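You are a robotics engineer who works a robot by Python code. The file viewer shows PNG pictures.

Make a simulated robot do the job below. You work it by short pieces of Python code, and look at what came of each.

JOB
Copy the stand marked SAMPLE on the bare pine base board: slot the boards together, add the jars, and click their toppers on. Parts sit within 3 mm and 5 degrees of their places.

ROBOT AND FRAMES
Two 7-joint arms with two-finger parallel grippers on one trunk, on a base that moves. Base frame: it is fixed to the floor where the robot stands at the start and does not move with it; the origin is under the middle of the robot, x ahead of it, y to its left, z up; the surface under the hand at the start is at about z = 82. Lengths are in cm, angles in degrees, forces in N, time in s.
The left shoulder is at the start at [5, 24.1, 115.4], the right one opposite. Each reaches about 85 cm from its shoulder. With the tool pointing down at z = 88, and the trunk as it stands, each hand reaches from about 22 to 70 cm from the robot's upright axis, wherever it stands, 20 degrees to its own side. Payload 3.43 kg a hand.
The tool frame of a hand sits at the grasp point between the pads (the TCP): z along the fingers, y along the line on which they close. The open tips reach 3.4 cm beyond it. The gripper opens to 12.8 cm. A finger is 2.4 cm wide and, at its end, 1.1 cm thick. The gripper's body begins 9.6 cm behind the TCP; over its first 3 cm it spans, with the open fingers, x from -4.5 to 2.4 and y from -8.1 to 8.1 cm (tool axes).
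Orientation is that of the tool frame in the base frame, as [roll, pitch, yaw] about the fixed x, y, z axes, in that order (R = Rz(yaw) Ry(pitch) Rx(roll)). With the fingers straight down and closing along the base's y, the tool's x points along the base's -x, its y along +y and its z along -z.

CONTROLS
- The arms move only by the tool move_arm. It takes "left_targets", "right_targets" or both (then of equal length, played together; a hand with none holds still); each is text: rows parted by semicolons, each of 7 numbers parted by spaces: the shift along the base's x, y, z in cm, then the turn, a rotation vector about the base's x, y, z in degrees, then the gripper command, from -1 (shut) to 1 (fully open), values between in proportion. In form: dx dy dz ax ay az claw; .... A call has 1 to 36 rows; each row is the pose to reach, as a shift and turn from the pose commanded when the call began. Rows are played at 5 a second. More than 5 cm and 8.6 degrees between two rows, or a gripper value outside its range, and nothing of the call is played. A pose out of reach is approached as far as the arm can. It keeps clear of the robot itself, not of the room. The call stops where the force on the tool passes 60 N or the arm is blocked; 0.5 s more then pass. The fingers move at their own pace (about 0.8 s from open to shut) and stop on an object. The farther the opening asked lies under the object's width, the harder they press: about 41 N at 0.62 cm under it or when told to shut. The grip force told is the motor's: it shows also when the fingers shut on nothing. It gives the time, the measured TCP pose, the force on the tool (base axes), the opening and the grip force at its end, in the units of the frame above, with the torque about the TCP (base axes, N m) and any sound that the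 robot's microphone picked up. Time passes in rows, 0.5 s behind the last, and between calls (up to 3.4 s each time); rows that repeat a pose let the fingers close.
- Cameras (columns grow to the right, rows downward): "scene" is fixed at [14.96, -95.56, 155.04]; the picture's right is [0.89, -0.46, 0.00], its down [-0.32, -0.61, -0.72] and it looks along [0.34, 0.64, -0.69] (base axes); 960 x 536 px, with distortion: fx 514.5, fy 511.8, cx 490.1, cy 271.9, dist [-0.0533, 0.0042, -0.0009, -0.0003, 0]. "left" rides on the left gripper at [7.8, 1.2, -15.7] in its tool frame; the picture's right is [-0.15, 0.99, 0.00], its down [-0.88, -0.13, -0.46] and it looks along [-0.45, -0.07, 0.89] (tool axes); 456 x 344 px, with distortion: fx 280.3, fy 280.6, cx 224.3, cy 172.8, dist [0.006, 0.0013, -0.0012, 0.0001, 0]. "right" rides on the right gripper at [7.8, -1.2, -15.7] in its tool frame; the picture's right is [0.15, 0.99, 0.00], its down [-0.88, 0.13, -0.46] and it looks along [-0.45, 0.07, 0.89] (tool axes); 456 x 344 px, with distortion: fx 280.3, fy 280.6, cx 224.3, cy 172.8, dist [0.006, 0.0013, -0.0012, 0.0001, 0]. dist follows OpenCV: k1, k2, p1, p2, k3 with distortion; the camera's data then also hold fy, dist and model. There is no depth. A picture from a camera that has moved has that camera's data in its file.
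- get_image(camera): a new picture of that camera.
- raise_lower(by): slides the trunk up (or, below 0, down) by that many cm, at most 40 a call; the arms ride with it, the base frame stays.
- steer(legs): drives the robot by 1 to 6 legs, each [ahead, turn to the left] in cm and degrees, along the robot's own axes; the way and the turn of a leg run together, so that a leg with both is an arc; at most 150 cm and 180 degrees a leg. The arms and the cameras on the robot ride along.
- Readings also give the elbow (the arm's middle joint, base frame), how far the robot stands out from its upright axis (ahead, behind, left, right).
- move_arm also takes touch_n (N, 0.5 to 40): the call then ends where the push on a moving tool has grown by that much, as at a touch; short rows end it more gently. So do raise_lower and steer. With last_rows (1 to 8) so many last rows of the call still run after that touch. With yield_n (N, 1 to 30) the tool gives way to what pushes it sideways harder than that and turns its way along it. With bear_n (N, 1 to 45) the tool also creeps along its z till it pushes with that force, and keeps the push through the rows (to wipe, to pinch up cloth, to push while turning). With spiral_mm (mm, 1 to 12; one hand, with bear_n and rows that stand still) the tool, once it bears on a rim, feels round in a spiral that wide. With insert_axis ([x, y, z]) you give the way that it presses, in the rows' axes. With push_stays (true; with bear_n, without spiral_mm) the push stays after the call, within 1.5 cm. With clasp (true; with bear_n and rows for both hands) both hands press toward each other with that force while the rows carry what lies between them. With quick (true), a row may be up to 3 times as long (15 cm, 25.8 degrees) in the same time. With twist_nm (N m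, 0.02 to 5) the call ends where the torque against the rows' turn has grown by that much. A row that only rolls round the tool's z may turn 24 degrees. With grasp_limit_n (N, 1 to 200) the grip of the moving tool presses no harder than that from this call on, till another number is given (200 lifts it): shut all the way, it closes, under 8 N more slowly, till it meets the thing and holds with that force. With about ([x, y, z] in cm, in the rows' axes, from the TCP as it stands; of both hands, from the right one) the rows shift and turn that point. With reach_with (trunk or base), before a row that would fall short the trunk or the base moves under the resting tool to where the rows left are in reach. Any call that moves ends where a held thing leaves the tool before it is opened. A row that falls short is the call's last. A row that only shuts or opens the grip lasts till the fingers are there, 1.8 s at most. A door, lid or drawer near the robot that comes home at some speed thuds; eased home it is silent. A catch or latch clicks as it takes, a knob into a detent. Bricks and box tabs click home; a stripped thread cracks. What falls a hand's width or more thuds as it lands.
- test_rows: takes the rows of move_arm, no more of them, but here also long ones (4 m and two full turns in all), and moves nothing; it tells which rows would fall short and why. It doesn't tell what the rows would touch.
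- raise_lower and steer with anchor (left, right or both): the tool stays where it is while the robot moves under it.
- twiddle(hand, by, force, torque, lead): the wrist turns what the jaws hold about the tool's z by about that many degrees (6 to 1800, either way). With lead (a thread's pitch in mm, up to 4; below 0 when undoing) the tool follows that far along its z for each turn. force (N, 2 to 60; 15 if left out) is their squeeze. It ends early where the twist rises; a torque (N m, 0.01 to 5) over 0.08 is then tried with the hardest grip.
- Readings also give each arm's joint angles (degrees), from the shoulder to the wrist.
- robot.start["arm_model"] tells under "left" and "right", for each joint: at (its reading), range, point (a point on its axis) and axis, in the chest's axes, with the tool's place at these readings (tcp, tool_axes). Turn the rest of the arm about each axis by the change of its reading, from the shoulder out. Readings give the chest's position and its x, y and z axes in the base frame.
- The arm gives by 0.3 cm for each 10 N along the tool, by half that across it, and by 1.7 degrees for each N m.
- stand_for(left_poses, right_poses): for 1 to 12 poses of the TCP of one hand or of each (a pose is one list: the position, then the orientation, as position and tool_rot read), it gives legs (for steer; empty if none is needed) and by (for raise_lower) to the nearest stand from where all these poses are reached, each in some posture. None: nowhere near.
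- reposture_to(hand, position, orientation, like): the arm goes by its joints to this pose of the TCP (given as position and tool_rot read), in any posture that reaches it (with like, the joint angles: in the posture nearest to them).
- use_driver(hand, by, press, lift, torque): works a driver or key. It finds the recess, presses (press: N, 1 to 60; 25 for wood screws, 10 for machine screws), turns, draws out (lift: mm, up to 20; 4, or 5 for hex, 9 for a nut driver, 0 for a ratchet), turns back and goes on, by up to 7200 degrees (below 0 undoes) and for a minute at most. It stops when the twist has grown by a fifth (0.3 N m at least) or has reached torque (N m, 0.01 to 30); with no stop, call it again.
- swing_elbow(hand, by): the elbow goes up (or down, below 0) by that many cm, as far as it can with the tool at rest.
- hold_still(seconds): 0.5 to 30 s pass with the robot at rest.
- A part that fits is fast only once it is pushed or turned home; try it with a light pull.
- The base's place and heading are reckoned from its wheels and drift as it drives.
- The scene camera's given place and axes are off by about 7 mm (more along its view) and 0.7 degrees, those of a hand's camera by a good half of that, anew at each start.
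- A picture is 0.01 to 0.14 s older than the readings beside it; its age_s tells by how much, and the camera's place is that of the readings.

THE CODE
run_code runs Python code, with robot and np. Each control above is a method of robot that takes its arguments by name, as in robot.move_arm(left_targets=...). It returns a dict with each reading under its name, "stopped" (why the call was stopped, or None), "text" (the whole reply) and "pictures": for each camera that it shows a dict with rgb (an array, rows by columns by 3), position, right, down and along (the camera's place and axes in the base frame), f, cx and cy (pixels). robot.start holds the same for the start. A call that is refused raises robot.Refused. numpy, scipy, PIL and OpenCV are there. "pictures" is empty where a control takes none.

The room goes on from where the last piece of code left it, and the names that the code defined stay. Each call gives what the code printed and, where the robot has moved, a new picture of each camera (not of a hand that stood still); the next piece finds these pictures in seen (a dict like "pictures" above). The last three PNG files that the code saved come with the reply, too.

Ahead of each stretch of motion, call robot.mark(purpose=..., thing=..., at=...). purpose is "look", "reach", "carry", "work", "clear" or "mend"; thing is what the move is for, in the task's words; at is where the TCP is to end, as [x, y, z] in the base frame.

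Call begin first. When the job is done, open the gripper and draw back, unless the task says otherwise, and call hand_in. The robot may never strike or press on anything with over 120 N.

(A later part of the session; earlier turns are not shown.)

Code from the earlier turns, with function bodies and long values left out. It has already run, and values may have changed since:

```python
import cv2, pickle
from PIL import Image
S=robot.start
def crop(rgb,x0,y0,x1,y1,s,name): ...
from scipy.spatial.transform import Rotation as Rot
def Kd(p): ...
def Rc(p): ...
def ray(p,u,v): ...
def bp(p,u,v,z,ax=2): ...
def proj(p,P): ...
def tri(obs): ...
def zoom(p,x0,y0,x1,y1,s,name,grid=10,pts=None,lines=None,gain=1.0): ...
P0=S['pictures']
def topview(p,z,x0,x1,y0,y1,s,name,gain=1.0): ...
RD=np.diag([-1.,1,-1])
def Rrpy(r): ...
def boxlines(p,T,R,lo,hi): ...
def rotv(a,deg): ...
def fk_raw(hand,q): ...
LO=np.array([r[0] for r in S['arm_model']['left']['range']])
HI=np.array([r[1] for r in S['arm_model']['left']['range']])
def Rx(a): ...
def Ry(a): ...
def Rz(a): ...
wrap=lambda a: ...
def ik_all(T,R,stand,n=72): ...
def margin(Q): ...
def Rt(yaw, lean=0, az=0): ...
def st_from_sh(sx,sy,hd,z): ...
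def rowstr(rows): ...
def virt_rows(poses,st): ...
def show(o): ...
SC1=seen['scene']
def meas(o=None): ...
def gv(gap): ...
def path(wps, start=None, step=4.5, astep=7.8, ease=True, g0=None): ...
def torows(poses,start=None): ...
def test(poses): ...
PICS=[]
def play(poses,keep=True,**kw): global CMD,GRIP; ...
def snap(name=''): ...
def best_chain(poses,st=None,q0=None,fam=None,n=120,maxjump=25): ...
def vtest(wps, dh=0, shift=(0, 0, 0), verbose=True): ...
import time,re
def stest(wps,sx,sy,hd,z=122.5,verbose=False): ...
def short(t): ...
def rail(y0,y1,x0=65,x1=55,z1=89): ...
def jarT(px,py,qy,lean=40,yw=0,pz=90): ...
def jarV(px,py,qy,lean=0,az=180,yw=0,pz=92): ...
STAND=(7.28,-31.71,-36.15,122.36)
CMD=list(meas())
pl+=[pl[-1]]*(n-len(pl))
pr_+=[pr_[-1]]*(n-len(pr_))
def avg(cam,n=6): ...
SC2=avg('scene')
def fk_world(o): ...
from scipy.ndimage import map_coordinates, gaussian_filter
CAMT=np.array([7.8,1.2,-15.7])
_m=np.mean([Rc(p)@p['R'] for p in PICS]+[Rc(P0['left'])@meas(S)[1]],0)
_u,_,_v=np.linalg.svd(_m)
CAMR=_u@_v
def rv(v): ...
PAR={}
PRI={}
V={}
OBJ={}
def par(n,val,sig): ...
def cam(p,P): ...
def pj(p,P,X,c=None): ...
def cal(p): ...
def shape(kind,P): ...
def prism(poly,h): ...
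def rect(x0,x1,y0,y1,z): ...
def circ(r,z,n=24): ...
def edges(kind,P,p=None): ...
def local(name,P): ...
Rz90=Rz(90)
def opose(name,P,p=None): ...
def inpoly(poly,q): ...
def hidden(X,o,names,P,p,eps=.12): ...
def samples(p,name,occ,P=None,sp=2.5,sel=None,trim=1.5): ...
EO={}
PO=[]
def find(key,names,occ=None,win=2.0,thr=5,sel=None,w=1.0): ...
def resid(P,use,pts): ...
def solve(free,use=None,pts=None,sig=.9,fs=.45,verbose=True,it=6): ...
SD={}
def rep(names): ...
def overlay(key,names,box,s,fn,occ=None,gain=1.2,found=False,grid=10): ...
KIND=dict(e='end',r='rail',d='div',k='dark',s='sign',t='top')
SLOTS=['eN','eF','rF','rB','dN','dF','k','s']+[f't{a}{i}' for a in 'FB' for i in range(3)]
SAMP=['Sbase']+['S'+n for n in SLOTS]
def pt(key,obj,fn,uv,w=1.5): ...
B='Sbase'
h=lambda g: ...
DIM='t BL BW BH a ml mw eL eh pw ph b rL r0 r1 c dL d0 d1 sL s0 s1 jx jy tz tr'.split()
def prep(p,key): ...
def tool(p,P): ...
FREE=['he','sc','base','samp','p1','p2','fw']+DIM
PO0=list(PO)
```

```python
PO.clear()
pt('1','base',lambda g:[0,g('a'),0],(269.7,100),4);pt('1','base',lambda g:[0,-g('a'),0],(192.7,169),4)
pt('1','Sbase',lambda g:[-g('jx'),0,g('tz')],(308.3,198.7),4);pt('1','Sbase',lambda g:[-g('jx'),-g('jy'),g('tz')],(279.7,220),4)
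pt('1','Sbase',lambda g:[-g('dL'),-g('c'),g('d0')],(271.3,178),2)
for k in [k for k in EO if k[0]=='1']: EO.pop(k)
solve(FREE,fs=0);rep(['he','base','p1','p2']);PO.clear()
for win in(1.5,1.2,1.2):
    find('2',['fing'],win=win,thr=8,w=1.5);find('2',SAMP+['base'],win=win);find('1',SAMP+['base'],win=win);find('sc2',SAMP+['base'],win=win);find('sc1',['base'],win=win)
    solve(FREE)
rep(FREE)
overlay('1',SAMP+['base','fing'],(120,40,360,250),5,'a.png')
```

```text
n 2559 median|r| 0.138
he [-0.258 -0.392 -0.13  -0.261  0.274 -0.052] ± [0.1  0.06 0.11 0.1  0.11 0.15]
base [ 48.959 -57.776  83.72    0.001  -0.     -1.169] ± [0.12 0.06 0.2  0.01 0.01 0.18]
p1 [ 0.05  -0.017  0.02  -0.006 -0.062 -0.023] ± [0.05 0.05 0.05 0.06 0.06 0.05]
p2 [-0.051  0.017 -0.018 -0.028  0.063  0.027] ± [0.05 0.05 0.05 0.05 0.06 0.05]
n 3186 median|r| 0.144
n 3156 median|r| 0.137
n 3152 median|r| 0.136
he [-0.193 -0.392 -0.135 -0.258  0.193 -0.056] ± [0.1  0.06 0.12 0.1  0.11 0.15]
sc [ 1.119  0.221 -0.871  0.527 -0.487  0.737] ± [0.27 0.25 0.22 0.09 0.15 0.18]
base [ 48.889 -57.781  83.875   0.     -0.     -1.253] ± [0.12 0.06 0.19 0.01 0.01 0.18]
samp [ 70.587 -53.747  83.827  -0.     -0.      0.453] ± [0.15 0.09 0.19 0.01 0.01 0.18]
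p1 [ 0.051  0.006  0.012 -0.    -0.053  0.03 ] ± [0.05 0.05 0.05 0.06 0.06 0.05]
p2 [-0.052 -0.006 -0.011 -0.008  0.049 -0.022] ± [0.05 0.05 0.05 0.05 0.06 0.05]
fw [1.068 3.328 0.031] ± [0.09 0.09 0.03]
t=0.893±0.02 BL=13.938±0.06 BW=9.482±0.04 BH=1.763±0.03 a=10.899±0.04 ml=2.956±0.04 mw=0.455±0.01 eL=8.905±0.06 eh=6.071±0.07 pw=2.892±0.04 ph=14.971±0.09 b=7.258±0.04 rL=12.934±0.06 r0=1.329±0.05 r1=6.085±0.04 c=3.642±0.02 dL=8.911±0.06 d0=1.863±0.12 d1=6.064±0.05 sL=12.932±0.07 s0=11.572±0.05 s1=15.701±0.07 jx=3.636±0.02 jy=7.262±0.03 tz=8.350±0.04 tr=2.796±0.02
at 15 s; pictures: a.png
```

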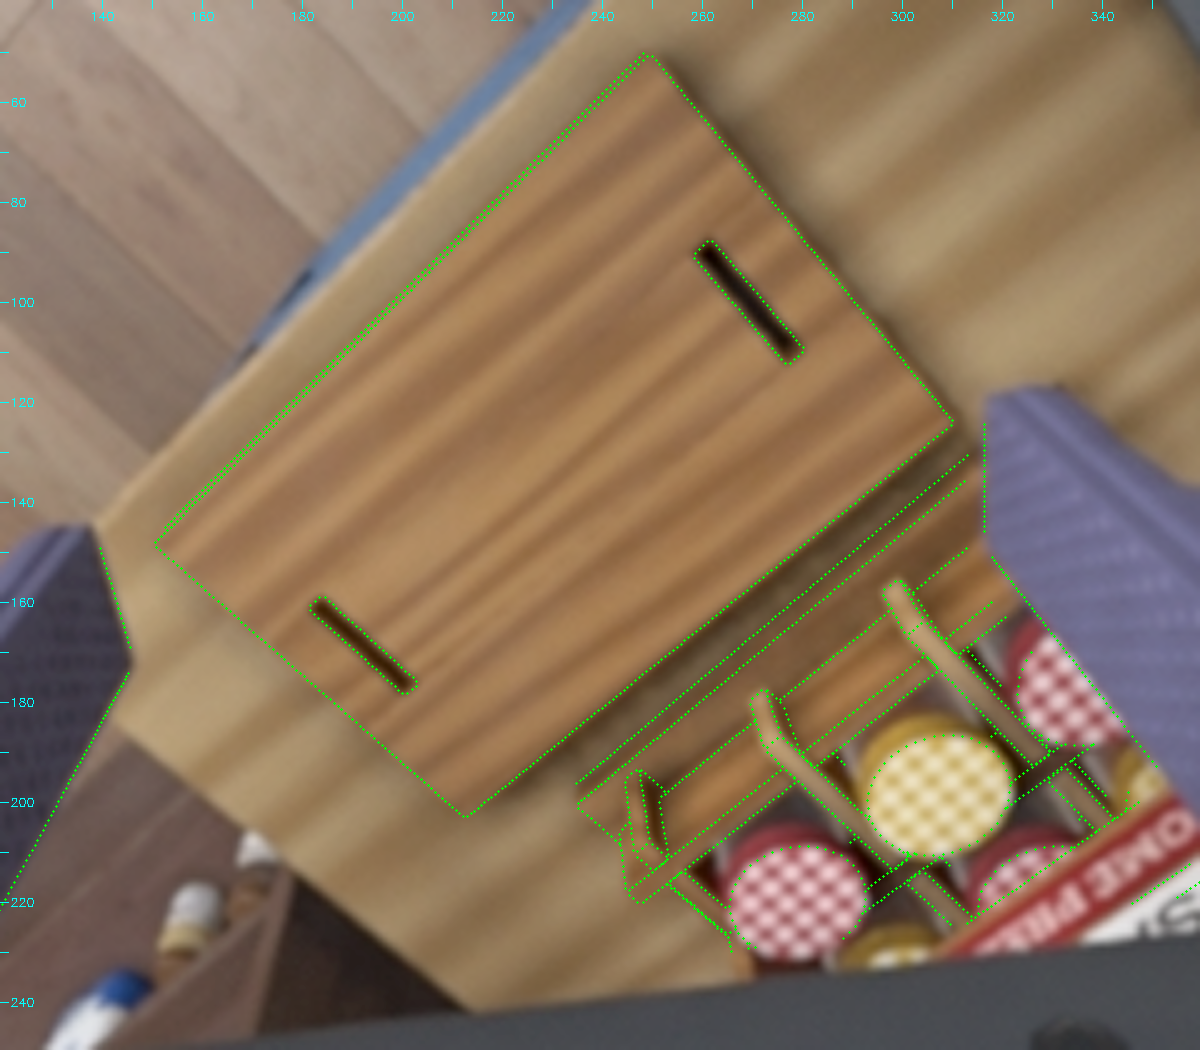

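```python
c1=cal(SC1);ZM=82.4
par('zm',ZM,.3)
LOOSE={'k':'dark','d1':'div','d2':'div','r1':'rail','r2':'rail','s':'sign','e1':'end','e2':'end'}
Z0={'dark':'k0','div':'d0','rail':'r0','sign':'s0'};Z1={'dark':'k1','div':'d1','rail':'r1','sign':'s1'};HL={'dark':'kL','div':'dL','rail':'rL','sign':'sL'}
picks={'k':[(398.5,186.5),(397.7,174),(375,138)],'d1':[(417,179.7),(416.5,166),(394,134.5)],'d2':[(436.3,175.3),(436,161.5),(411.7,130.3)],'r1':[(460.7,178),(460.3,162),(424.7,118.3)],'r2':[(479.5,173),(479.3,157),(441.5,115)],'s':[(497,168.5),(497.5,155),(458.3,112.3)]}
for n,(a,b,c) in picks.items():
    A=bp(c1,*a,ZM);B=bp(c1,*b,A[1],1);C=bp(c1,*c,B[2]);print(n,A.round(2),B.round(2),C.round(2),'len',np.linalg.norm(C-B).round(2),'yaw',np.degrees(np.arctan2(*(C-B)[1::-1])).round(1))
zt=ZM+1.7+PAR['ph'][0]
for zt in (zt,zt-.5,zt+.5): print(zt,[bp(c1,u,v,zt).round(2) for u,v in[(489.3,81.7),(498.3,89.7),(506.7,79),(516,86.5)]])
for nm,(u,v) in dict(o1=(423.5,197.3),o2=(500.5,212.5),o3=(567.5,175),d1=(518.7,138.3),d2=(540.5,212.7),d3=(590,195)).items(): print(nm,bp(c1,u,v,ZM+8).round(1))
for nm,(u,v) in dict(y1=(438,192.7),y2=(466,207),y3=(461.7,241),r1=(501,183),r2=(543.5,174.3),r3=(530.5,208)).items(): print(nm,bp(c1,u,v,ZM+1.5).round(1))
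print('post',bp(c1,762,347,82.1).round(1),bp(c1,778,361,82.1).round(1),'table',bp(c1,833,408,82.1).round(1),bp(c1,347,149,82.1).round(1),bp(c1,565,535,82.1).round(1))
for x in (85,86,87,88):
    b=bp(c1,858,246,x,0); f=bp(c1,789,278,b[2]); f2=bp(c1,785.5,288,f[0],0);g=bp(c1,473.5,42,b[2])
    print(x,b.round(1),f.round(1),f2.round(1),g.round(1), bp(c1,840,264,x,0).round(1))
```

```text
k [44.86 11.04 82.4 ] [45.09 11.04 85.98] [45.65 31.08 85.98] len 20.05 yaw 88.4
d1 [50.09 11.85 82.4 ] [50.34 11.85 86.35] [50.7  29.92 86.35] len 18.07 yaw 88.9
d2 [55.24 11.55 82.4 ] [55.45 11.55 86.41] [55.81 29.87 86.41] len 18.32 yaw 88.9
r1 [60.3   7.58 82.4 ] [60.37  7.58 87.06] [61.22 33.73 87.06] len 26.16 yaw 88.1
r2 [65.61  7.55 82.4 ] [65.61  7.55 87.11] [66.23 33.38 87.11] len 25.84 yaw 88.6
s [70.65  7.47 82.4 ] [70.74  7.47 86.39] [71.81 34.16 86.39] len 26.72 yaw 87.7
99.07106884057453 [array([76.06, 22.66, 99.07]), array([75.83, 17.11, 99.07]), array([81.01, 22.2 , 99.07]), array([80.85, 16.85, 99.07])]
98.57106884057453 [array([76.61, 23.73, 98.57]), array([76.37, 18.13, 98.57]), array([81.6 , 23.26, 98.57]), array([81.44, 17.87, 98.57])]
99.57106884057453 [array([75.52, 21.59, 99.57]), array([75.28, 16.09, 99.57]), array([80.42, 21.13, 99.57]), array([80.27, 15.83, 99.57])]
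o1 [45.1 -7.2 90.4]
o2 [ 57.3 -19.5  90.4]
o3 [ 77.7 -13.6  90.4]
d1 [76.1  6.3 90.4]
d2 [ 64.7 -23.3  90.4]
d3 [ 77.6 -22.6  90.4]
y1 [51.8  2.  83.9]
y2 [55.4 -6.3 83.9]
y3 [ 49.3 -17.1  83.9]
r1 [67.3 -1.1 83.9]
r2 [78.7 -2.4 83.9]
r3 [ 68.5 -13.4  83.9]
post [ 85.9 -66.6  82.1] [ 86.  -70.2  82.1] table [ 86.4 -81.3  82.1] [38.5 35.8 82.1] [ 36.7 -77.5  82.1]
85 [ 85.  -71.5 110. ] [ 70.8 -71.5 110. ] [ 70.8 -71.7 108.5] [ 71.6  22.5 110. ] [ 85.  -70.7 106.1]
86 [ 86.  -71.1 109.4] [ 71.6 -71.1 109.4] [ 71.6 -71.3 107.8] [ 72.4  24.2 109.4] [ 86.  -70.4 105.4]
87 [ 87.  -70.8 108.8] [ 72.4 -70.8 108.8] [ 72.4 -71.  107.1] [ 73.2  26.  108.8] [ 87.  -70.  104.7]
88 [ 88.  -70.5 108.1] [ 73.2 -70.4 108.1] [ 73.2 -70.6 106.5] [ 74.   27.7 108.1] [ 88.  -69.7 104. ]
at 15 s; pictures: none, as the robot has not moved
```

```python
def snap(name='',n=4):
    p=avg('left',n);p['name']=name;p['T'],p['R']=meas();p['cmd']=[CMD[0].copy(),CMD[1].copy()];p['gap']=last['left_finger_gap'];p['q']=last['left_joint angles']
    PICS.append(p);k=str(len(PICS)-1);prep(p,k)
    print('pic',k,name,'cam-cmd',(p['Tn']-CMD[0]).round(2),Rot.from_matrix(p['Rn']@CMD[1].T).as_rotvec(degrees=True).round(2),'cam-meas',(p['Tn']-p['T']).round(2));return k
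def ok(poses):
    return test(poses).startswith('every')
S1=([60,19,106],Rt(-1.5,45,-1.5),gv(9))
w=[([56,-38,104],Rt(0,10,0),1),([61,-20,103],Rt(0,8,0),1),([63,0,103],Rt(0,22,0),gv(10)),S1]
p1=path(w)
if ok(p1) and ok(path(w+[([68,20.5,96],Rt(-1.5,55,-1.5),1),([75.5,20.5,93],Rt(-1.5,55,-1.5),1)])):
    robot.mark(purpose='reach',thing='first end board',at=S1[0])
    o=play(p1);k=snap('S1');zoom(V[k],60,0,400,260,4,'a.png',grid=20)
```

```text
TEST 19 every row is in reach
TEST 24 left hand would fall short: row 20, 21, 22, 23, 24 (row 20: joint 1, 2 at its end (1 is at the shoulder); short by 2.3 cm and 2.0 degrees; another posture of the arm reaches the last pose; with reach_with the robot looks for a place from which the rows are in reach)
at 15 s; pictures: scene
```

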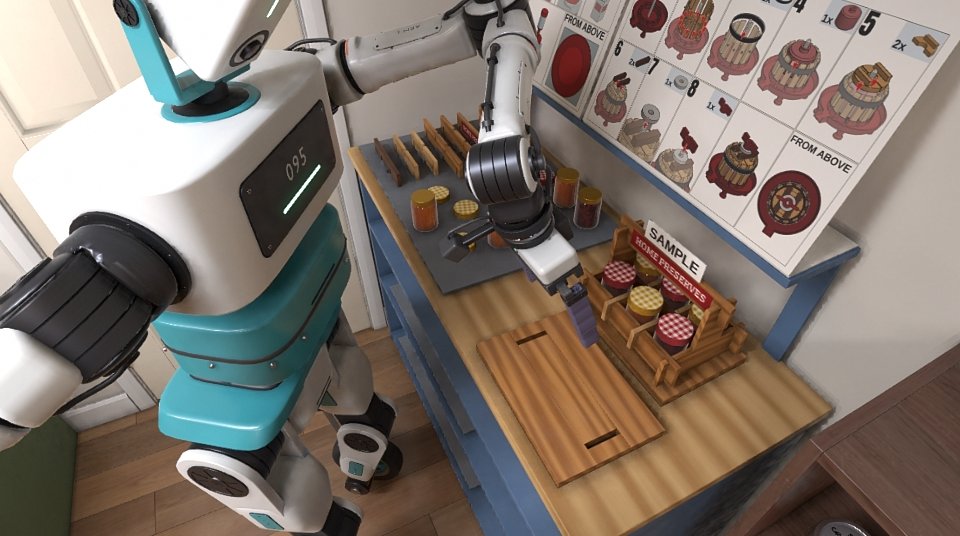

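```python
_AX=np.array([[0,-1,0],[1,0,0],[0,0,1],[0,-1,0],[0,0,1],[0,-1,0],[0,0,1.]]);_PT=np.array([[5,17.68,0],[5,24.12,0],[5,24.12,-9.3],[7,24.12,-31],[5,24.12,-40.6],[5,24.12,-61],[5,24.12,-66.5]])
def fkq(q,right=False):
    AX=_AX*([-1,1,-1] if right else 1);PT=_PT*([1,-1,1] if right else 1)
    R=Rz(STAND[2]);t=np.array([STAND[0],STAND[1],STAND[3]]);P=[];A=[]
    for i in range(7):
        P.append(R@PT[i]+t);A.append(R@AX[i]);Ri=rv(AX[i]*q[i]);t=t+R@(PT[i]-Ri@PT[i]);R=R@Ri
    T=R@np.array([5,PT[1][1],-84.6])+t;P=np.array(P);A=np.array(A)
    return T,R@RD,np.r_[np.cross(A,T-P).T/100,A.T],P
def simik(q,poses,right=False,sub=4,kn=0.0):
    q=np.array(q,float);out=[];T0,R0=fkq(q,right)[:2]
    for T1,R1,*_ in poses:
        dr=Rot.from_matrix(R1@R0.T).as_rotvec(degrees=True)
        for a in np.arange(1,sub+1)/sub:
            Tt=T0+(T1-T0)*a;Rt_=rv(dr*a)@R0
            for it in range(3):
                T,R,J,P=fkq(q,right);e=np.r_[(Tt-T)/100,cv2.Rodrigues(Rt_@R.T)[0].ravel()]
                fr=np.ones(7,bool);dq=np.zeros(7)
                for _ in range(4):
                    Jf=J[:,fr];Ji=Jf.T@np.linalg.inv(Jf@Jf.T+1e-5*np.eye(6));dq[fr]=np.degrees(Ji@(e-J[:,~fr]@np.radians(dq[~fr])))
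                    if kn: g=(np.maximum(0,25-(q-LO))-np.maximum(0,25-(HI-q)))*kn;dq[fr]+=(np.eye(fr.sum())-Ji@Jf)@g[fr]
                    bad=fr&((q+dq<LO)|(q+dq>HI))
                    if not bad.any(): break
                    dq[bad]=(np.clip(q+dq,LO,HI)-q)[bad];fr&=~bad
                q=np.clip(q+np.clip(dq,-10,10),LO,HI)
        T,R,J,P=fkq(q,right);out.append((q.copy(),np.linalg.norm(T-T1),P[3]));T0,R0=np.array(T1),R1
    return out
for kn in(0,.01,.03,.1):
    print(kn,simik([111.4,16.8,-69.1,92.8,113.9,-114.4,85.1],pl,kn=kn)[-1][0].round(),simik([-22.3,131.7,38.5,100.7,-51,91,-146.8],pr_,True,kn=kn)[-1][0].round())
print(last['left_joint angles'],last['right_joint angles'])
pp=path(w+[([68,20.5,96],Rt(-1.5,55,-1.5),1),([75.5,20.5,93],Rt(-1.5,55,-1.5),1)])
for kn in (0,.03):
  for (q,e,E),ps in list(zip(simik(last['left_joint angles'],pp,kn=kn),pp))[::2]: print(ps[0].round(),q.round(),round(e,1),E.round())
```

```text
0 [101.  10. -93.  98.  82. -99. 122.] [ -59.   56.   82.  132.  -91.  115. -141.]
0.01 [104.  10. -97.  98.  85. -96. 123.] [ -59.   56.   82.  132.  -91.  115. -141.]
0.03 [ 109.    9. -102.   98.   89.  -91.  123.] [ -58.   56.   82.  132.  -91.  115. -141.]
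0.1 [ 115.    7. -109.   98.   95.  -84.  123.] [ -58.   56.   82.  132.  -91.  115. -141.]
[109.3, 8.9, -102.5, 98.0, 89.2, -90.4, 123.2] [-58.2, 56.0, 81.8, 132.1, -90.4, 115.1, -140.9]
[ 47. -55. 105.] [ 109.   13. -103.  101.   89.  -90.  122.] 0.0 [ 52. -28. 132.]
[ 52. -47. 104.] [ 110.   31. -103.  111.   90.  -88.  114.] 0.0 [ 55. -19. 131.]
[ 56. -39. 104.] [ 110.   49. -105.  117.   92.  -87.  102.] 0.0 [ 55.  -9. 129.]
[ 58. -31. 104.] [ 112.   66. -106.  121.   90.  -89.   90.] 0.0 [ 53.  -1. 127.]
[ 61. -22. 103.] [ 114.   83. -107.  123.   88.  -92.   75.] 0.0 [ 48.   6. 124.]
[ 62. -14. 103.] [ 116.  100. -105.  125.   81.  -95.   60.] 0.0 [ 41.  12. 120.]
[ 63.  -5. 103.] [ 116.  117. -101.  125.   75.  -94.   43.] 0.0 [ 34.  14. 117.]
[ 63.   4. 103.] [117. 132. -95. 122.  71. -88.  24.] 0.0 [ 26.  15. 114.]
[ 61.  13. 105.] [119. 143. -88. 116.  74. -82.   4.] 0.0 [ 21.  13. 111.]
[ 61.  20. 105.] [ 161.  147.  -80.  107.   55. -102.  -28.] 0.0 [30.  5. 99.]
[66. 20. 98.] [170. 147. -86.  92.  49. -88. -41.] 2.6 [33.  2. 98.]
[73. 20. 94.] [ 145.  143. -109.   82.   70.  -51.  -29.] 0.0 [ 27.   9. 103.]
[ 47. -55. 105.] [ 109.   13. -103.  101.   89.  -90.  122.] 0.0 [ 52. -28. 132.]
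[ 52. -47. 104.] [ 110.   31. -103.  111.   90.  -88.  114.] 0.0 [ 55. -19. 131.]
[ 56. -39. 104.] [ 110.   49. -105.  117.   92.  -87.  102.] 0.0 [ 55.  -9. 129.]
[ 58. -31. 104.] [ 112.   66. -106.  121.   90.  -89.   90.] 0.0 [ 53.  -1. 127.]
[ 61. -22. 103.] [ 114.   83. -107.  123.   88.  -92.   75.] 0.0 [ 48.   6. 124.]
[ 62. -14. 103.] [ 116.  100. -105.  125.   81.  -95.   60.] 0.0 [ 41.  12. 120.]
[ 63.  -5. 103.] [ 116.  117. -100.  125.   75.  -93.   43.] 0.0 [ 34.  14. 117.]
[ 63.   4. 103.] [116. 132. -95. 122.  72. -87.  24.] 0.0 [ 26.  15. 114.]
[ 61.  13. 105.] [118. 143. -88. 116.  74. -81.   4.] 0.0 [ 21.  13. 111.]
[ 61.  20. 105.] [ 160.  147.  -80.  107.   55. -102.  -28.] 0.0 [29.  5. 99.]
[66. 20. 98.] [170. 147. -86.  92.  49. -88. -41.] 2.6 [33.  2. 98.]
[73. 20. 94.] [ 144.  143. -109.   82.   71.  -50.  -29.] 0.0 [ 27.   9. 103.]
at 15 s; pictures: none, as the robot has not moved
```

```python
def sim(poses,q0=None,every=0):
    r=simik(last['left_joint angles'] if q0 is None else q0,poses,kn=.03);Q=np.array([x[0] for x in r]);E=np.array([x[2] for x in r])
    m=np.minimum(Q-LO,HI-Q)
    if every:
        for (q,e,El),ps in list(zip(r,poses))[::every]: print('  ',ps[0].round(),q.round(),round(e,1),El.round())
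    print('SIM n',len(poses),'err',round(max(x[1] for x in r),2),'margins',m.min(0).round(),'end',Q[-1].round(),'elbow xmax',E[:,0].max().round(),'zmin',E[:,2].min().round(),'maxstep',np.abs(np.diff(np.vstack([last['left_joint angles'] if q0 is None else q0,Q]),axis=0)).max().round())
    return Q[-1]
RE=Rt(-1.5,55,-1.5);RP=Rt(-91.3,55,-91.3)
for sx,sz,ln in [(66,105,45),(66,104,40),(67,104,35)]:
    S1=([sx,19,sz],Rt(-1.5,ln,-1.5),gv(9))
    w=[([56,-38,104],Rt(0,10,0),1),([61,-20,103],Rt(0,8,0),1),([64,0,103],Rt(0,20,0),gv(10)),S1]
    cyc=w+[([70,20.5,96],RE,1),([75.5,20.5,93],RE,1),([75.5,20.5,98.5],RE,1),([66,17,100],Rt(-5,50,-5),1),([63,5,102],Rt(-25,40,-25),1),([61,-10,102],Rt(-55,40,-55),1),([57,-25,101],Rt(-80,45,-80),1),([50,-48,98],RP,1),([48.7,-68.5,96],RP,1),([48.7,-68.5,92.5],RP,1)]
    q=sim(path(cyc),every=3 if ln==40 else 0)
```

```text
SIM n 48 err 0.0 margins [31.  0. 16. 10. 62. 20. 50.] end [  78.   27. -105.   94.   41.  -21.   44.] elbow xmax 56.0 zmin 105.0 maxstep 19.0
   [ 47. -55. 105.] [ 109.   13. -103.  101.   89.  -90.  122.] 0.0 [ 52. -28. 132.]
   [ 54. -43. 104.] [ 110.   41. -104.  114.   91.  -87.  108.] 0.0 [ 56. -14. 130.]
   [ 59. -30. 103.] [ 112.   67. -107.  122.   90.  -89.   89.] 0.0 [ 52.  -0. 127.]
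   [ 62. -17. 103.] [ 115.   93. -106.  124.   85.  -94.   67.] 0.0 [ 44.  10. 122.]
   [ 64.  -4. 103.] [ 116.  116. -100.  122.   75.  -94.   41.] 0.0 [ 34.  14. 117.]
   [ 65.  10. 103.] [117. 133. -94. 112.  73. -84.  12.] 0.0 [ 26.  15. 113.]
   [ 67.  20. 102.] [126. 142. -95.  97.  74. -65. -14.] 0.0 [ 23.  13. 109.]
   [76. 20. 94.] [ 140.  137. -113.   79.   75.  -45.  -27.] 0.0 [ 28.  11. 105.]
   [ 67.  18. 100.] [ 127.  146. -100.   99.   77.  -57.  -19.] 0.0 [ 21.  12. 107.]
   [ 63.   7. 102.] [112. 144. -97. 115.  88. -63. -17.] 0.0 [ 19.  14. 113.]
   [ 62.  -5. 102.] [ 112.  137. -101.  122.   96.  -66.  -26.] 0.0 [ 23.  15. 114.]
   [ 59. -18. 102.] [ 114.  125. -110.  128.  101.  -61.  -32.] 0.0 [ 29.  15. 115.]
   [ 55. -31. 100.] [ 116.  107. -125.  133.   98.  -44.  -27.] 0.0 [ 38.  13. 118.]
   [ 51. -43.  99.] [ 105.   77. -128.  132.   65.  -18.   13.] 0.0 [ 50.   4. 123.]
   [ 49. -57.  97.] [  86.   50. -108.  118.   43.  -22.   41.] 0.0 [ 56.  -9. 120.]
   [ 49. -68.  95.] [  82.   28. -105.   96.   44.  -22.   44.] 0.0 [ 56. -21. 118.]
SIM n 47 err 0.0 margins [30.  0. 16. 10. 63. 20. 50.] end [  78.   27. -105.   94.   41.  -21.   44.] elbow xmax 56.0 zmin 105.0 maxstep 19.0
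SIM n 48 err 0.0 margins [32.  0. 15. 10. 63. 20. 50.] end [  78.   27. -105.   94.   41.  -21.   44.] elbow xmax 56.0 zmin 105.0 maxstep 20.0
at 15 s; pictures: none, as the robot has not moved
```

```python
S1=([66,19,104.5],Rt(-1.5,43,-1.5),gv(9))
w=[([56,-38,104],Rt(0,10,0),1),([61,-20,103],Rt(0,8,0),1),([64,0,103],Rt(0,20,0),gv(10)),S1]
p1=path(w)
if ok(path(w+[([70,20.5,96],RE,1),([75.5,20.5,93],RE,1)])):
    robot.mark(purpose='reach',thing='first end board',at=S1[0])
    o=play(p1);k=snap('S1');zoom(V[k],60,0,400,260,4,'a.png',grid=20)
```

```text
TEST 23 every row is in reach
t: 19.5 | stopped: None | position: [65.95, 19.34, 104.43] | tool_rot: [-179.8, 42.8, 178.4] | ft_force: [-0.3, 0.0, 0.0] | moment: [-0.01, 0.01, 0.01] | finger_gap: 9.03 | finger_force: 0.0 | joint angles: [123.6, 139.8, -90.1, 98.7, 75.0, -72.5, -11.3] | elbow: [23.06, 13.07, 110.14] | robot x, y, heading: [7.49, -31.47, -36.2] | chest position: [7.12, -31.6, 122.51]
   left joints allow a turn about the tool's z of : [160.0, -200.0]
   meas-target [-0.05  0.34 -0.07] [-0.14  0.2  -0.24]
pic 3 S1 cam-cmd [-0.14  0.23  0.02] [-0.02  0.17 -0.27] cam-meas [-0.09 -0.11  0.09]
at 20 s; pictures: scene, left, a.png
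```

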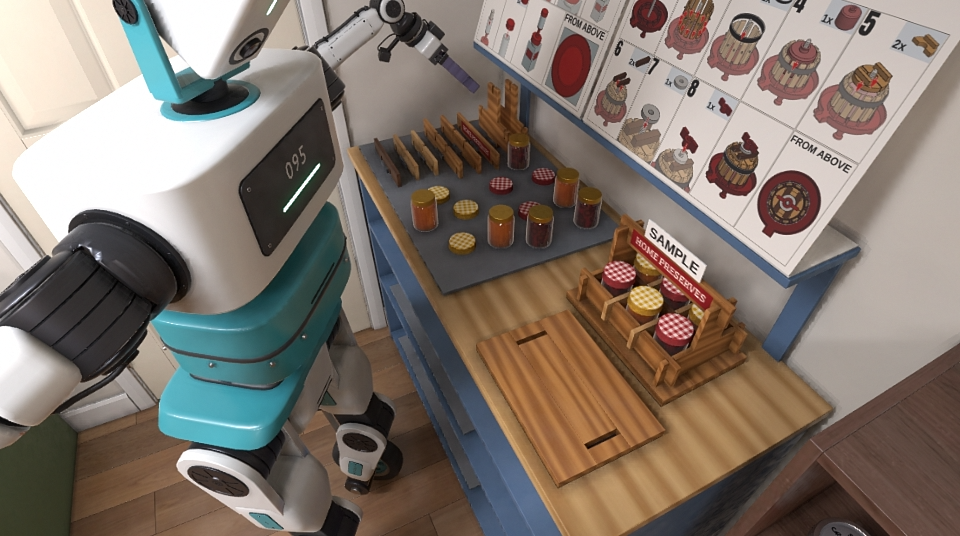

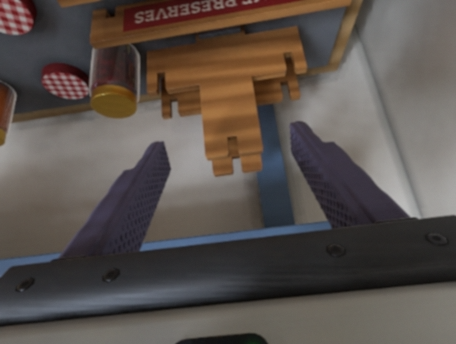

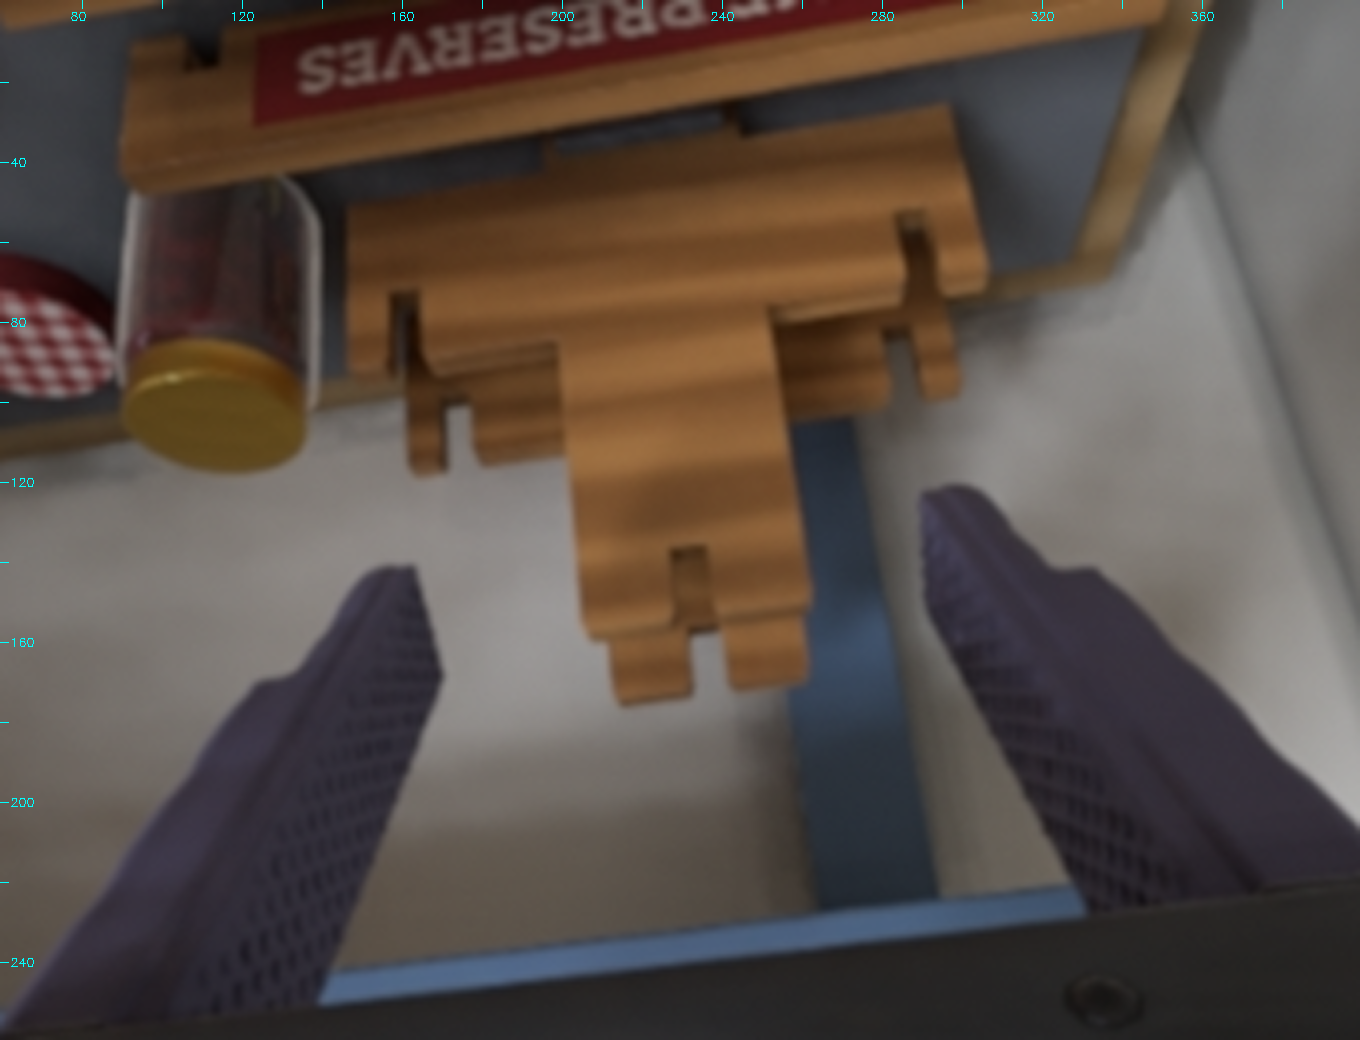

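```python
g=lambda n:PAR[n][0]
par('td',1.5,.5);par('es',3.7,.7);par('ps',13.2,.7);par('kL',10.2,.5);par('k0',2.4,.7);par('k1',6.07,.1)
init={'k':(45.35,21.0),'d1':(50.5,20.8),'d2':(55.6,20.7),'r1':(60.8,20.6),'r2':(65.9,20.5),'s':(71.1,20.4),'e1':(76.1,20.2),'e2':(81.2,20.1)}
for n,kd in LOOSE.items():
    z=ZM+(g('td') if kd=='end' else -g(Z0[kd]))
    par('L'+n,[*init[n],z,0,0,88.7],[1,1,.5,.1,.4,1.5]);OBJ['L'+n]=dict(kind=kd,mode='w',pose='L'+n)
LO_=['L'+n for n in LOOSE]
JARS=dict(o1=(45.1,-7.2),o2=(57.3,-19.5),o3=(77.7,-13.6),d1=(76.1,6.3),d2=(64.7,-23.3),d3=(77.6,-22.6))
TOPS=dict(y1=(51.8,2),y2=(55.4,-6.3),y3=(49.3,-17.1),r1=(67.3,-1.1),r2=(78.7,-2.4),r3=(68.5,-13.4))
for n,xy in JARS.items(): par('J'+n,[*xy,90.4,0,0,0],[1,1,.5,.01,.01,.01]);OBJ['J'+n]=dict(kind='lid',mode='w',pose='J'+n,h=8)
for n,xy in TOPS.items(): par('T'+n,[*xy,83.9,0,0,0],[1,1,.5,.01,.01,.01]);OBJ['T'+n]=dict(kind='top',mode='w',pose='T'+n,h=1.5)
JO=['J'+n for n in JARS];TO=['T'+n for n in TOPS]
PO.clear();h=lambda g:g('t')/2
for key,ob,fn,uv in [('3','Le1',lambda g:[-g('eL'),h(g),0],(146,51)),('3','Le1',lambda g:[g('eL'),h(g),0],(296.5,25.3)),('3','Le1',lambda g:[-g('pw'),h(g),g('eh')],(198.3,85)),('3','Le1',lambda g:[g('pw'),h(g),g('eh')],(252,76)),('3','Le1',lambda g:[0,h(g),g('ps')],(231.3,136)),('3','Le1',lambda g:[-g('b'),h(g),g('es')],(160.3,72.5)),('3','Le1',lambda g:[g('b'),h(g),g('es')],(287,52)),('3','Le1',lambda g:[-g('pw'),-h(g),g('ph')],(206,159.7)),
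 ('3','Le2',lambda g:[-g('pw'),-h(g),g('ph')],(213,176.3)),('3','Le2',lambda g:[g('pw'),-h(g),g('ph')],(261.7,169.7)),('3','Le2',lambda g:[-g('eL'),-h(g),g('eh')],(161.5,118.3)),('3','Le2',lambda g:[g('eL'),-h(g),g('eh')],(300,98.3)),
 ('3','Ls',lambda g:[-g('sL'),h(g),g('s0')],(92,10.5)),('3','Ls',lambda g:[-g('sL'),h(g),g('s1')],(89,42.5)),('3','Ls',lambda g:[-g('sL'),-h(g),g('s1')],(92.5,48.5)),('3','Ls',lambda g:[g('sL'),-h(g),g('s1')],(350,5)),
 ('sc1','Le1',lambda g:[g('pw'),0,g('ph')],(489.3,81.7)),('sc1','Le1',lambda g:[-g('pw'),0,g('ph')],(498.3,89.7)),('sc1','Le2',lambda g:[g('pw'),0,g('ph')],(506.7,79)),('sc1','Le2',lambda g:[-g('pw'),0,g('ph')],(516,86.5))]: pt(key,ob,fn,uv,1)
for n,(a,b,c) in picks.items():
    kd=LOOSE[n]
    pt('sc1','L'+n,lambda g,kd=kd:[-g(HL[kd]),0,g(Z0[kd])],a,1);pt('sc1','L'+n,lambda g,kd=kd:[-g(HL[kd]),0,g(Z1[kd])],b,1);pt('sc1','L'+n,lambda g,kd=kd:[g(HL[kd]),0,g(Z1[kd])],c,1)
for nm,uv in dict(o1=(423.5,197.3),o2=(500.5,212.5),o3=(567.5,175),d1=(518.7,136.5),d2=(540.5,212.7),d3=(590,195)).items(): pt('sc1','J'+nm,lambda g:[0,0,0],uv,.5)
pt('3','Jd1',lambda g:[0,0,0],(113,104.5),1)
DIM=DIM+['es','ps','kL','k0']
FREE=['he','sc','base','samp','p1','p2','p3','fw']+DIM+LO_
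t0=time.time();solve(FREE+JO,fs=1.5);print(time.time()-t0);PO.clear()
for win in(1.5,1.2):
    find('3',['fing'],win=win,thr=8,w=1.5);find('3',LO_,occ=LO_+JO,win=win);find('sc1',LO_,occ=LO_+JO,win=win)
    solve(FREE)
rep(FREE+JO)
overlay('3',LO_+['fing','Jd1','Tr2'],(50,0,370,200),4,'a.png');overlay('sc1',LO_+JO+TO,(360,70,610,260),5,'b.png')
```

```text
n 3242 median|r| 0.14
7.848187685012817
n 4175 median|r| 0.139
n 4188 median|r| 0.139
he [-0.122 -0.4   -0.103 -0.253  0.17  -0.093] ± [0.08 0.03 0.1  0.08 0.1  0.08]
sc [ 1.053 -0.013 -0.783  0.549 -0.473  0.782] ± [0.19 0.17 0.2  0.07 0.13 0.08]
base [ 48.915 -57.804  83.67    0.     -0.     -1.214] ± [0.1  0.06 0.15 0.01 0.01 0.09]
samp [ 70.705 -53.736  83.611  -0.     -0.      0.505] ± [0.12 0.06 0.15 0.01 0.01 0.09]
p1 [ 0.057  0.008  0.033 -0.    -0.067  0.028] ± [0.04 0.05 0.05 0.06 0.05 0.05]
p2 [-0.056 -0.009 -0.027 -0.007  0.059 -0.022] ± [0.04 0.05 0.05 0.05 0.05 0.05]
p3 [ 0.004  0.008 -0.02  -0.012  0.001 -0.   ] ± [0.05 0.05 0.05 0.05 0.06 0.06]
fw [1.009 3.366 0.036] ± [0.08 0.09 0.02]
Lk [45.255 21.019 79.988 -0.001 -0.019 88.713] ± [0.21 0.69 0.4  0.1  0.4  0.56]
Ld1 [50.346 20.811 80.508  0.002 -0.011 88.586] ± [0.22 0.66 0.39 0.1  0.39 0.47]
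Ld2 [55.459 20.749 80.524 -0.001 -0.002 88.739] ± [0.25 0.65 0.39 0.1  0.39 0.5 ]
Lr1 [60.644 20.551 81.024  0.002 -0.021 88.536] ± [0.26 0.63 0.38 0.1  0.39 0.33]
Lr2 [65.79  20.616 81.019 -0.003 -0.019 88.747] ± [0.28 0.62 0.37 0.1  0.39 0.33]
Ls [70.383 19.377 71.686 -0.009  0.037 88.72 ] ± [0.16 0.1  0.16 0.1  0.37 0.17]
Le1 [75.518 19.173 84.405  0.008 -0.002 88.84 ] ± [0.12 0.06 0.12 0.08 0.26 0.23]
Le2 [80.62  19.084 84.331  0.036 -0.124 88.443] ± [0.14 0.06 0.12 0.09 0.33 0.39]
Jo1 [44.976 -7.225 90.377  0.     0.     0.   ] ± [0.42 0.68 0.43 0.01 0.01 0.01]
Jo2 [ 57.232 -19.554  90.373   0.      0.      0.   ] ± [0.45 0.62 0.43 0.01 0.01 0.01]
Jo3 [ 77.678 -13.642  90.381   0.      0.      0.   ] ± [0.54 0.64 0.42 0.01 0.01 0.01]
Jd1 [75.725  5.832 90.677  0.     0.     0.   ] ± [0.32 0.2  0.25 0.01 0.01 0.01]
Jd2 [ 64.634 -23.342  90.375   0.      0.      0.   ] ± [0.48 0.6  0.43 0.01 0.01 0.01]
Jd3 [ 77.611 -22.629  90.394   0.      0.      0.   ] ± [0.54 0.6  0.43 0.01 0.01 0.01]
t=0.899±0.01 BL=13.996±0.04 BW=9.521±0.03 BH=1.770±0.03 a=10.946±0.03 ml=2.968±0.04 mw=0.456±0.01 eL=8.968±0.03 eh=6.059±0.04 pw=2.918±0.02 ph=15.054±0.06 b=7.284±0.03 rL=12.986±0.05 r0=1.340±0.05 r1=6.111±0.04 c=3.658±0.02 dL=8.956±0.05 d0=1.897±0.11 d1=6.098±0.05 sL=12.984±0.05 s0=11.617±0.05 s1=15.791±0.06 jx=3.653±0.02 jy=7.294±0.03 tz=8.394±0.04 tr=2.809±0.01 es=3.599±0.07 ps=13.051±0.08 kL=10.118±0.38 k0=2.386±0.34
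at 20 s; pictures: a.png, b.png
```

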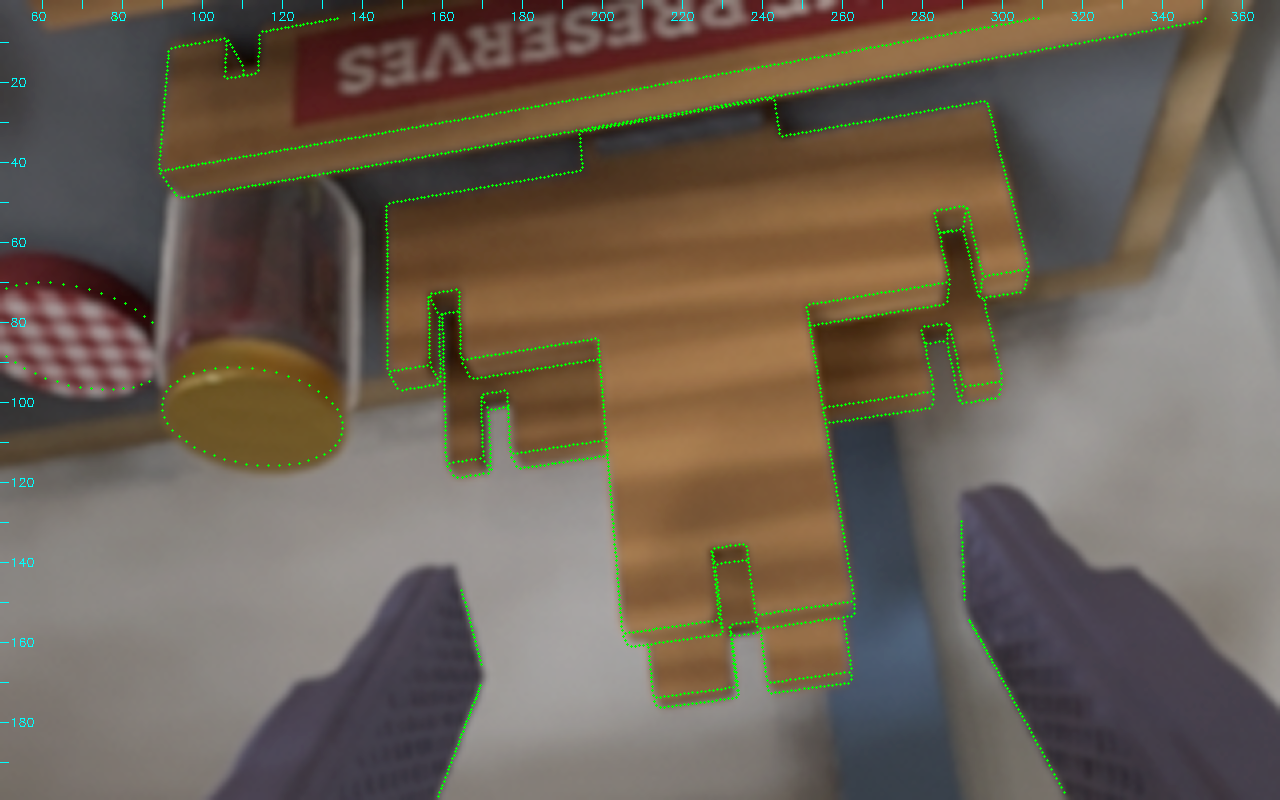

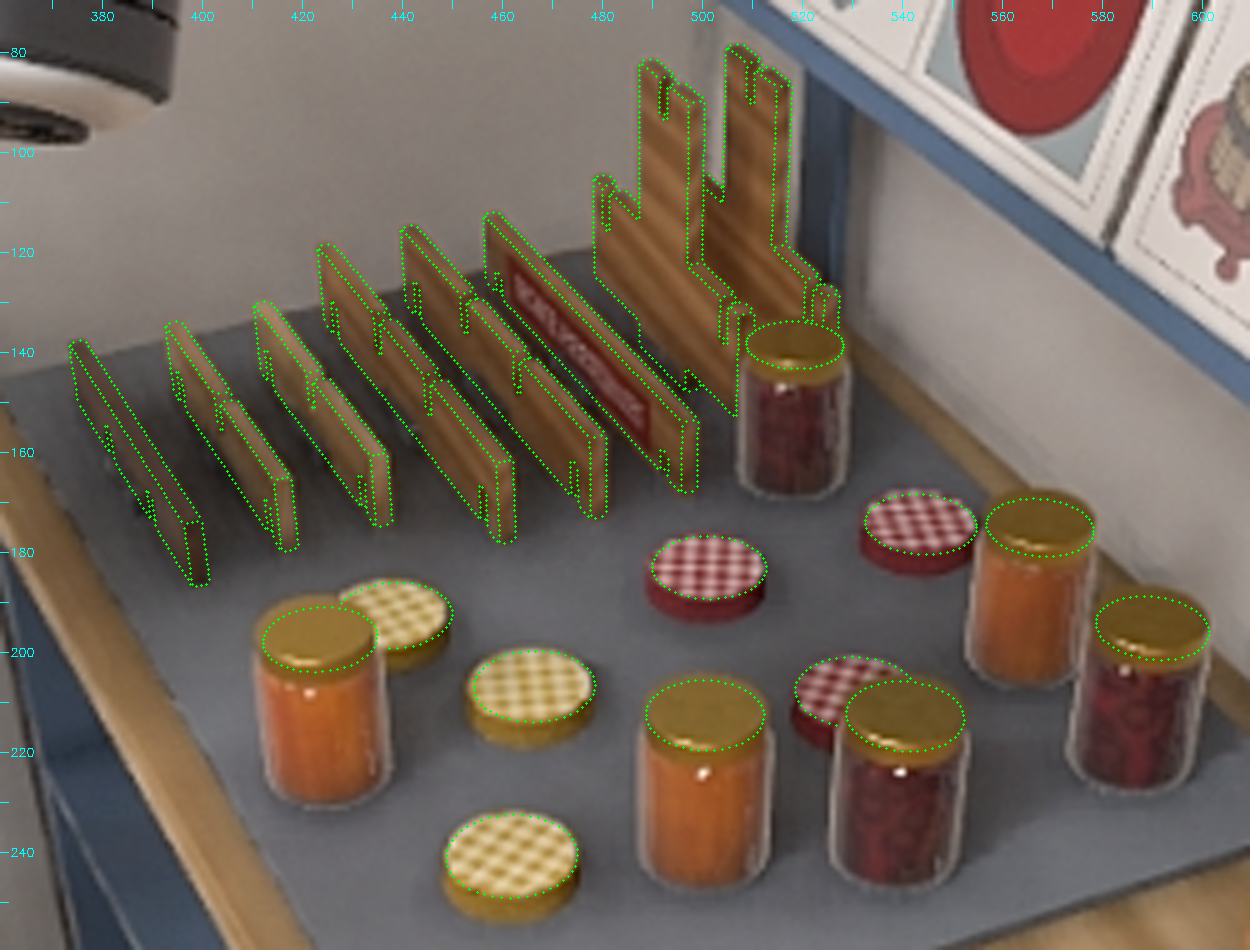

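```python
c1=cal(SC1);c3=cal(V['3'])
def plane(p,a,b):
    n=np.cross(ray(p,*a),ray(p,*b));n/=np.linalg.norm(n);return n,n@p['position']
n3,d3=plane(c3,(150,241),(322,221.3))
for uv in [(785.5,288),(600,143),(473.5,47.5)]:
    r=ray(c1,*uv);o_=c1['position'];print(uv,(o_+r*(d3-n3@o_)/(n3@r)).round(2))
zoom(V['3'],0,200,456,290,3,'a.png',grid=20,gain=1.3)
print('wall corner/left wall',bp(c3,337,69,82.0).round(1),bp(c3,359,5,82.0).round(1),'post',bp(c3,264,227,87,0).round(1),bp(c3,294,224,87,0).round(1))
print('mat corner',bp(c3,327,64.5,82.4).round(1))
```

```text
(785.5, 288) [ 72.95 -70.89 106.69]
(600, 143) [ 73.18 -28.35 106.97]
(473.5, 47.5) [ 73.2   26.16 107.37]
wall corner/left wall [87.7 36.2 82. ] [76.5 36.2 82. ] post [ 87.   21.3 105.2] [ 87.   25.2 105.2]
mat corner [85.7 34.2 82.4]
at 20 s; pictures: a.png
```

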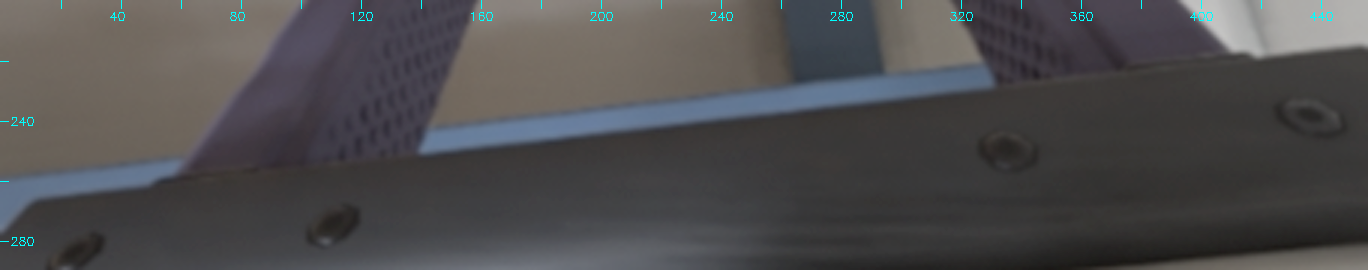

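```python
OFF=np.array([-0.1,0.2,0.0]);ROFF=np.array([0,0.1,-0.2])   # actual minus commanded
def C(T,R,gr): return (np.array(T,float)-OFF,rv(-ROFF)@R,gr)
def hold(ps,gr,n=1): return [(ps[0],ps[1],gr)]*n
def upd_off(k,a=1.0):
    global OFF,ROFF
    T,R=tool(V[k],PAR);OFF=(1-a)*OFF+a*(T-CMD[0]);ROFF=(1-a)*ROFF+a*Rot.from_matrix(R@CMD[1].T).as_rotvec(degrees=True)
e=PAR['Le1'];yw=e[5]-90;RE=Rt(yw,55,yw);G=e[:3]+[0,0,8.5]
ps=path([C(G-6*RE[:,2],RE,gv(9)),C(G,RE,gv(9))],step=3.5)
ps+=hold(ps[-1],-1)
if ok(ps):
    robot.mark(purpose='reach',thing='first end board',at=G.tolist())
    o=play(ps);k=snap('e1 gripped');zoom(V[k],60,0,400,260,4,'a.png',grid=20)
```

```text
TEST 7 every row is in reach
t: 22.2 | stopped: None | position: [75.56, 19.05, 92.91] | tool_rot: [-179.6, 55.1, 179.2] | ft_force: [0.1, 1.0, 0.1] | moment: [-0.03, 0.0, 0.01] | finger_gap: 5.84 | finger_force: 40.4 | joint angles: [136.6, 137.0, -117.0, 81.0, 74.9, -39.6, -21.8] | elbow: [27.05, 11.39, 106.15] | robot x, y, heading: [7.49, -31.47, -36.2] | chest position: [7.07, -31.73, 122.34]
   left joints allow a turn about the tool's z of : [150.0, -210.0]
   meas-target [-0.06  0.08  0.01] [-0.23  0.   -0.17]
pic 4 e1 gripped cam-cmd [-0.04 -0.07  0.16] [-0.31 -0.1  -0.2 ] cam-meas [ 0.02 -0.15  0.15]
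at 22 s; pictures: scene, left, a.png
```

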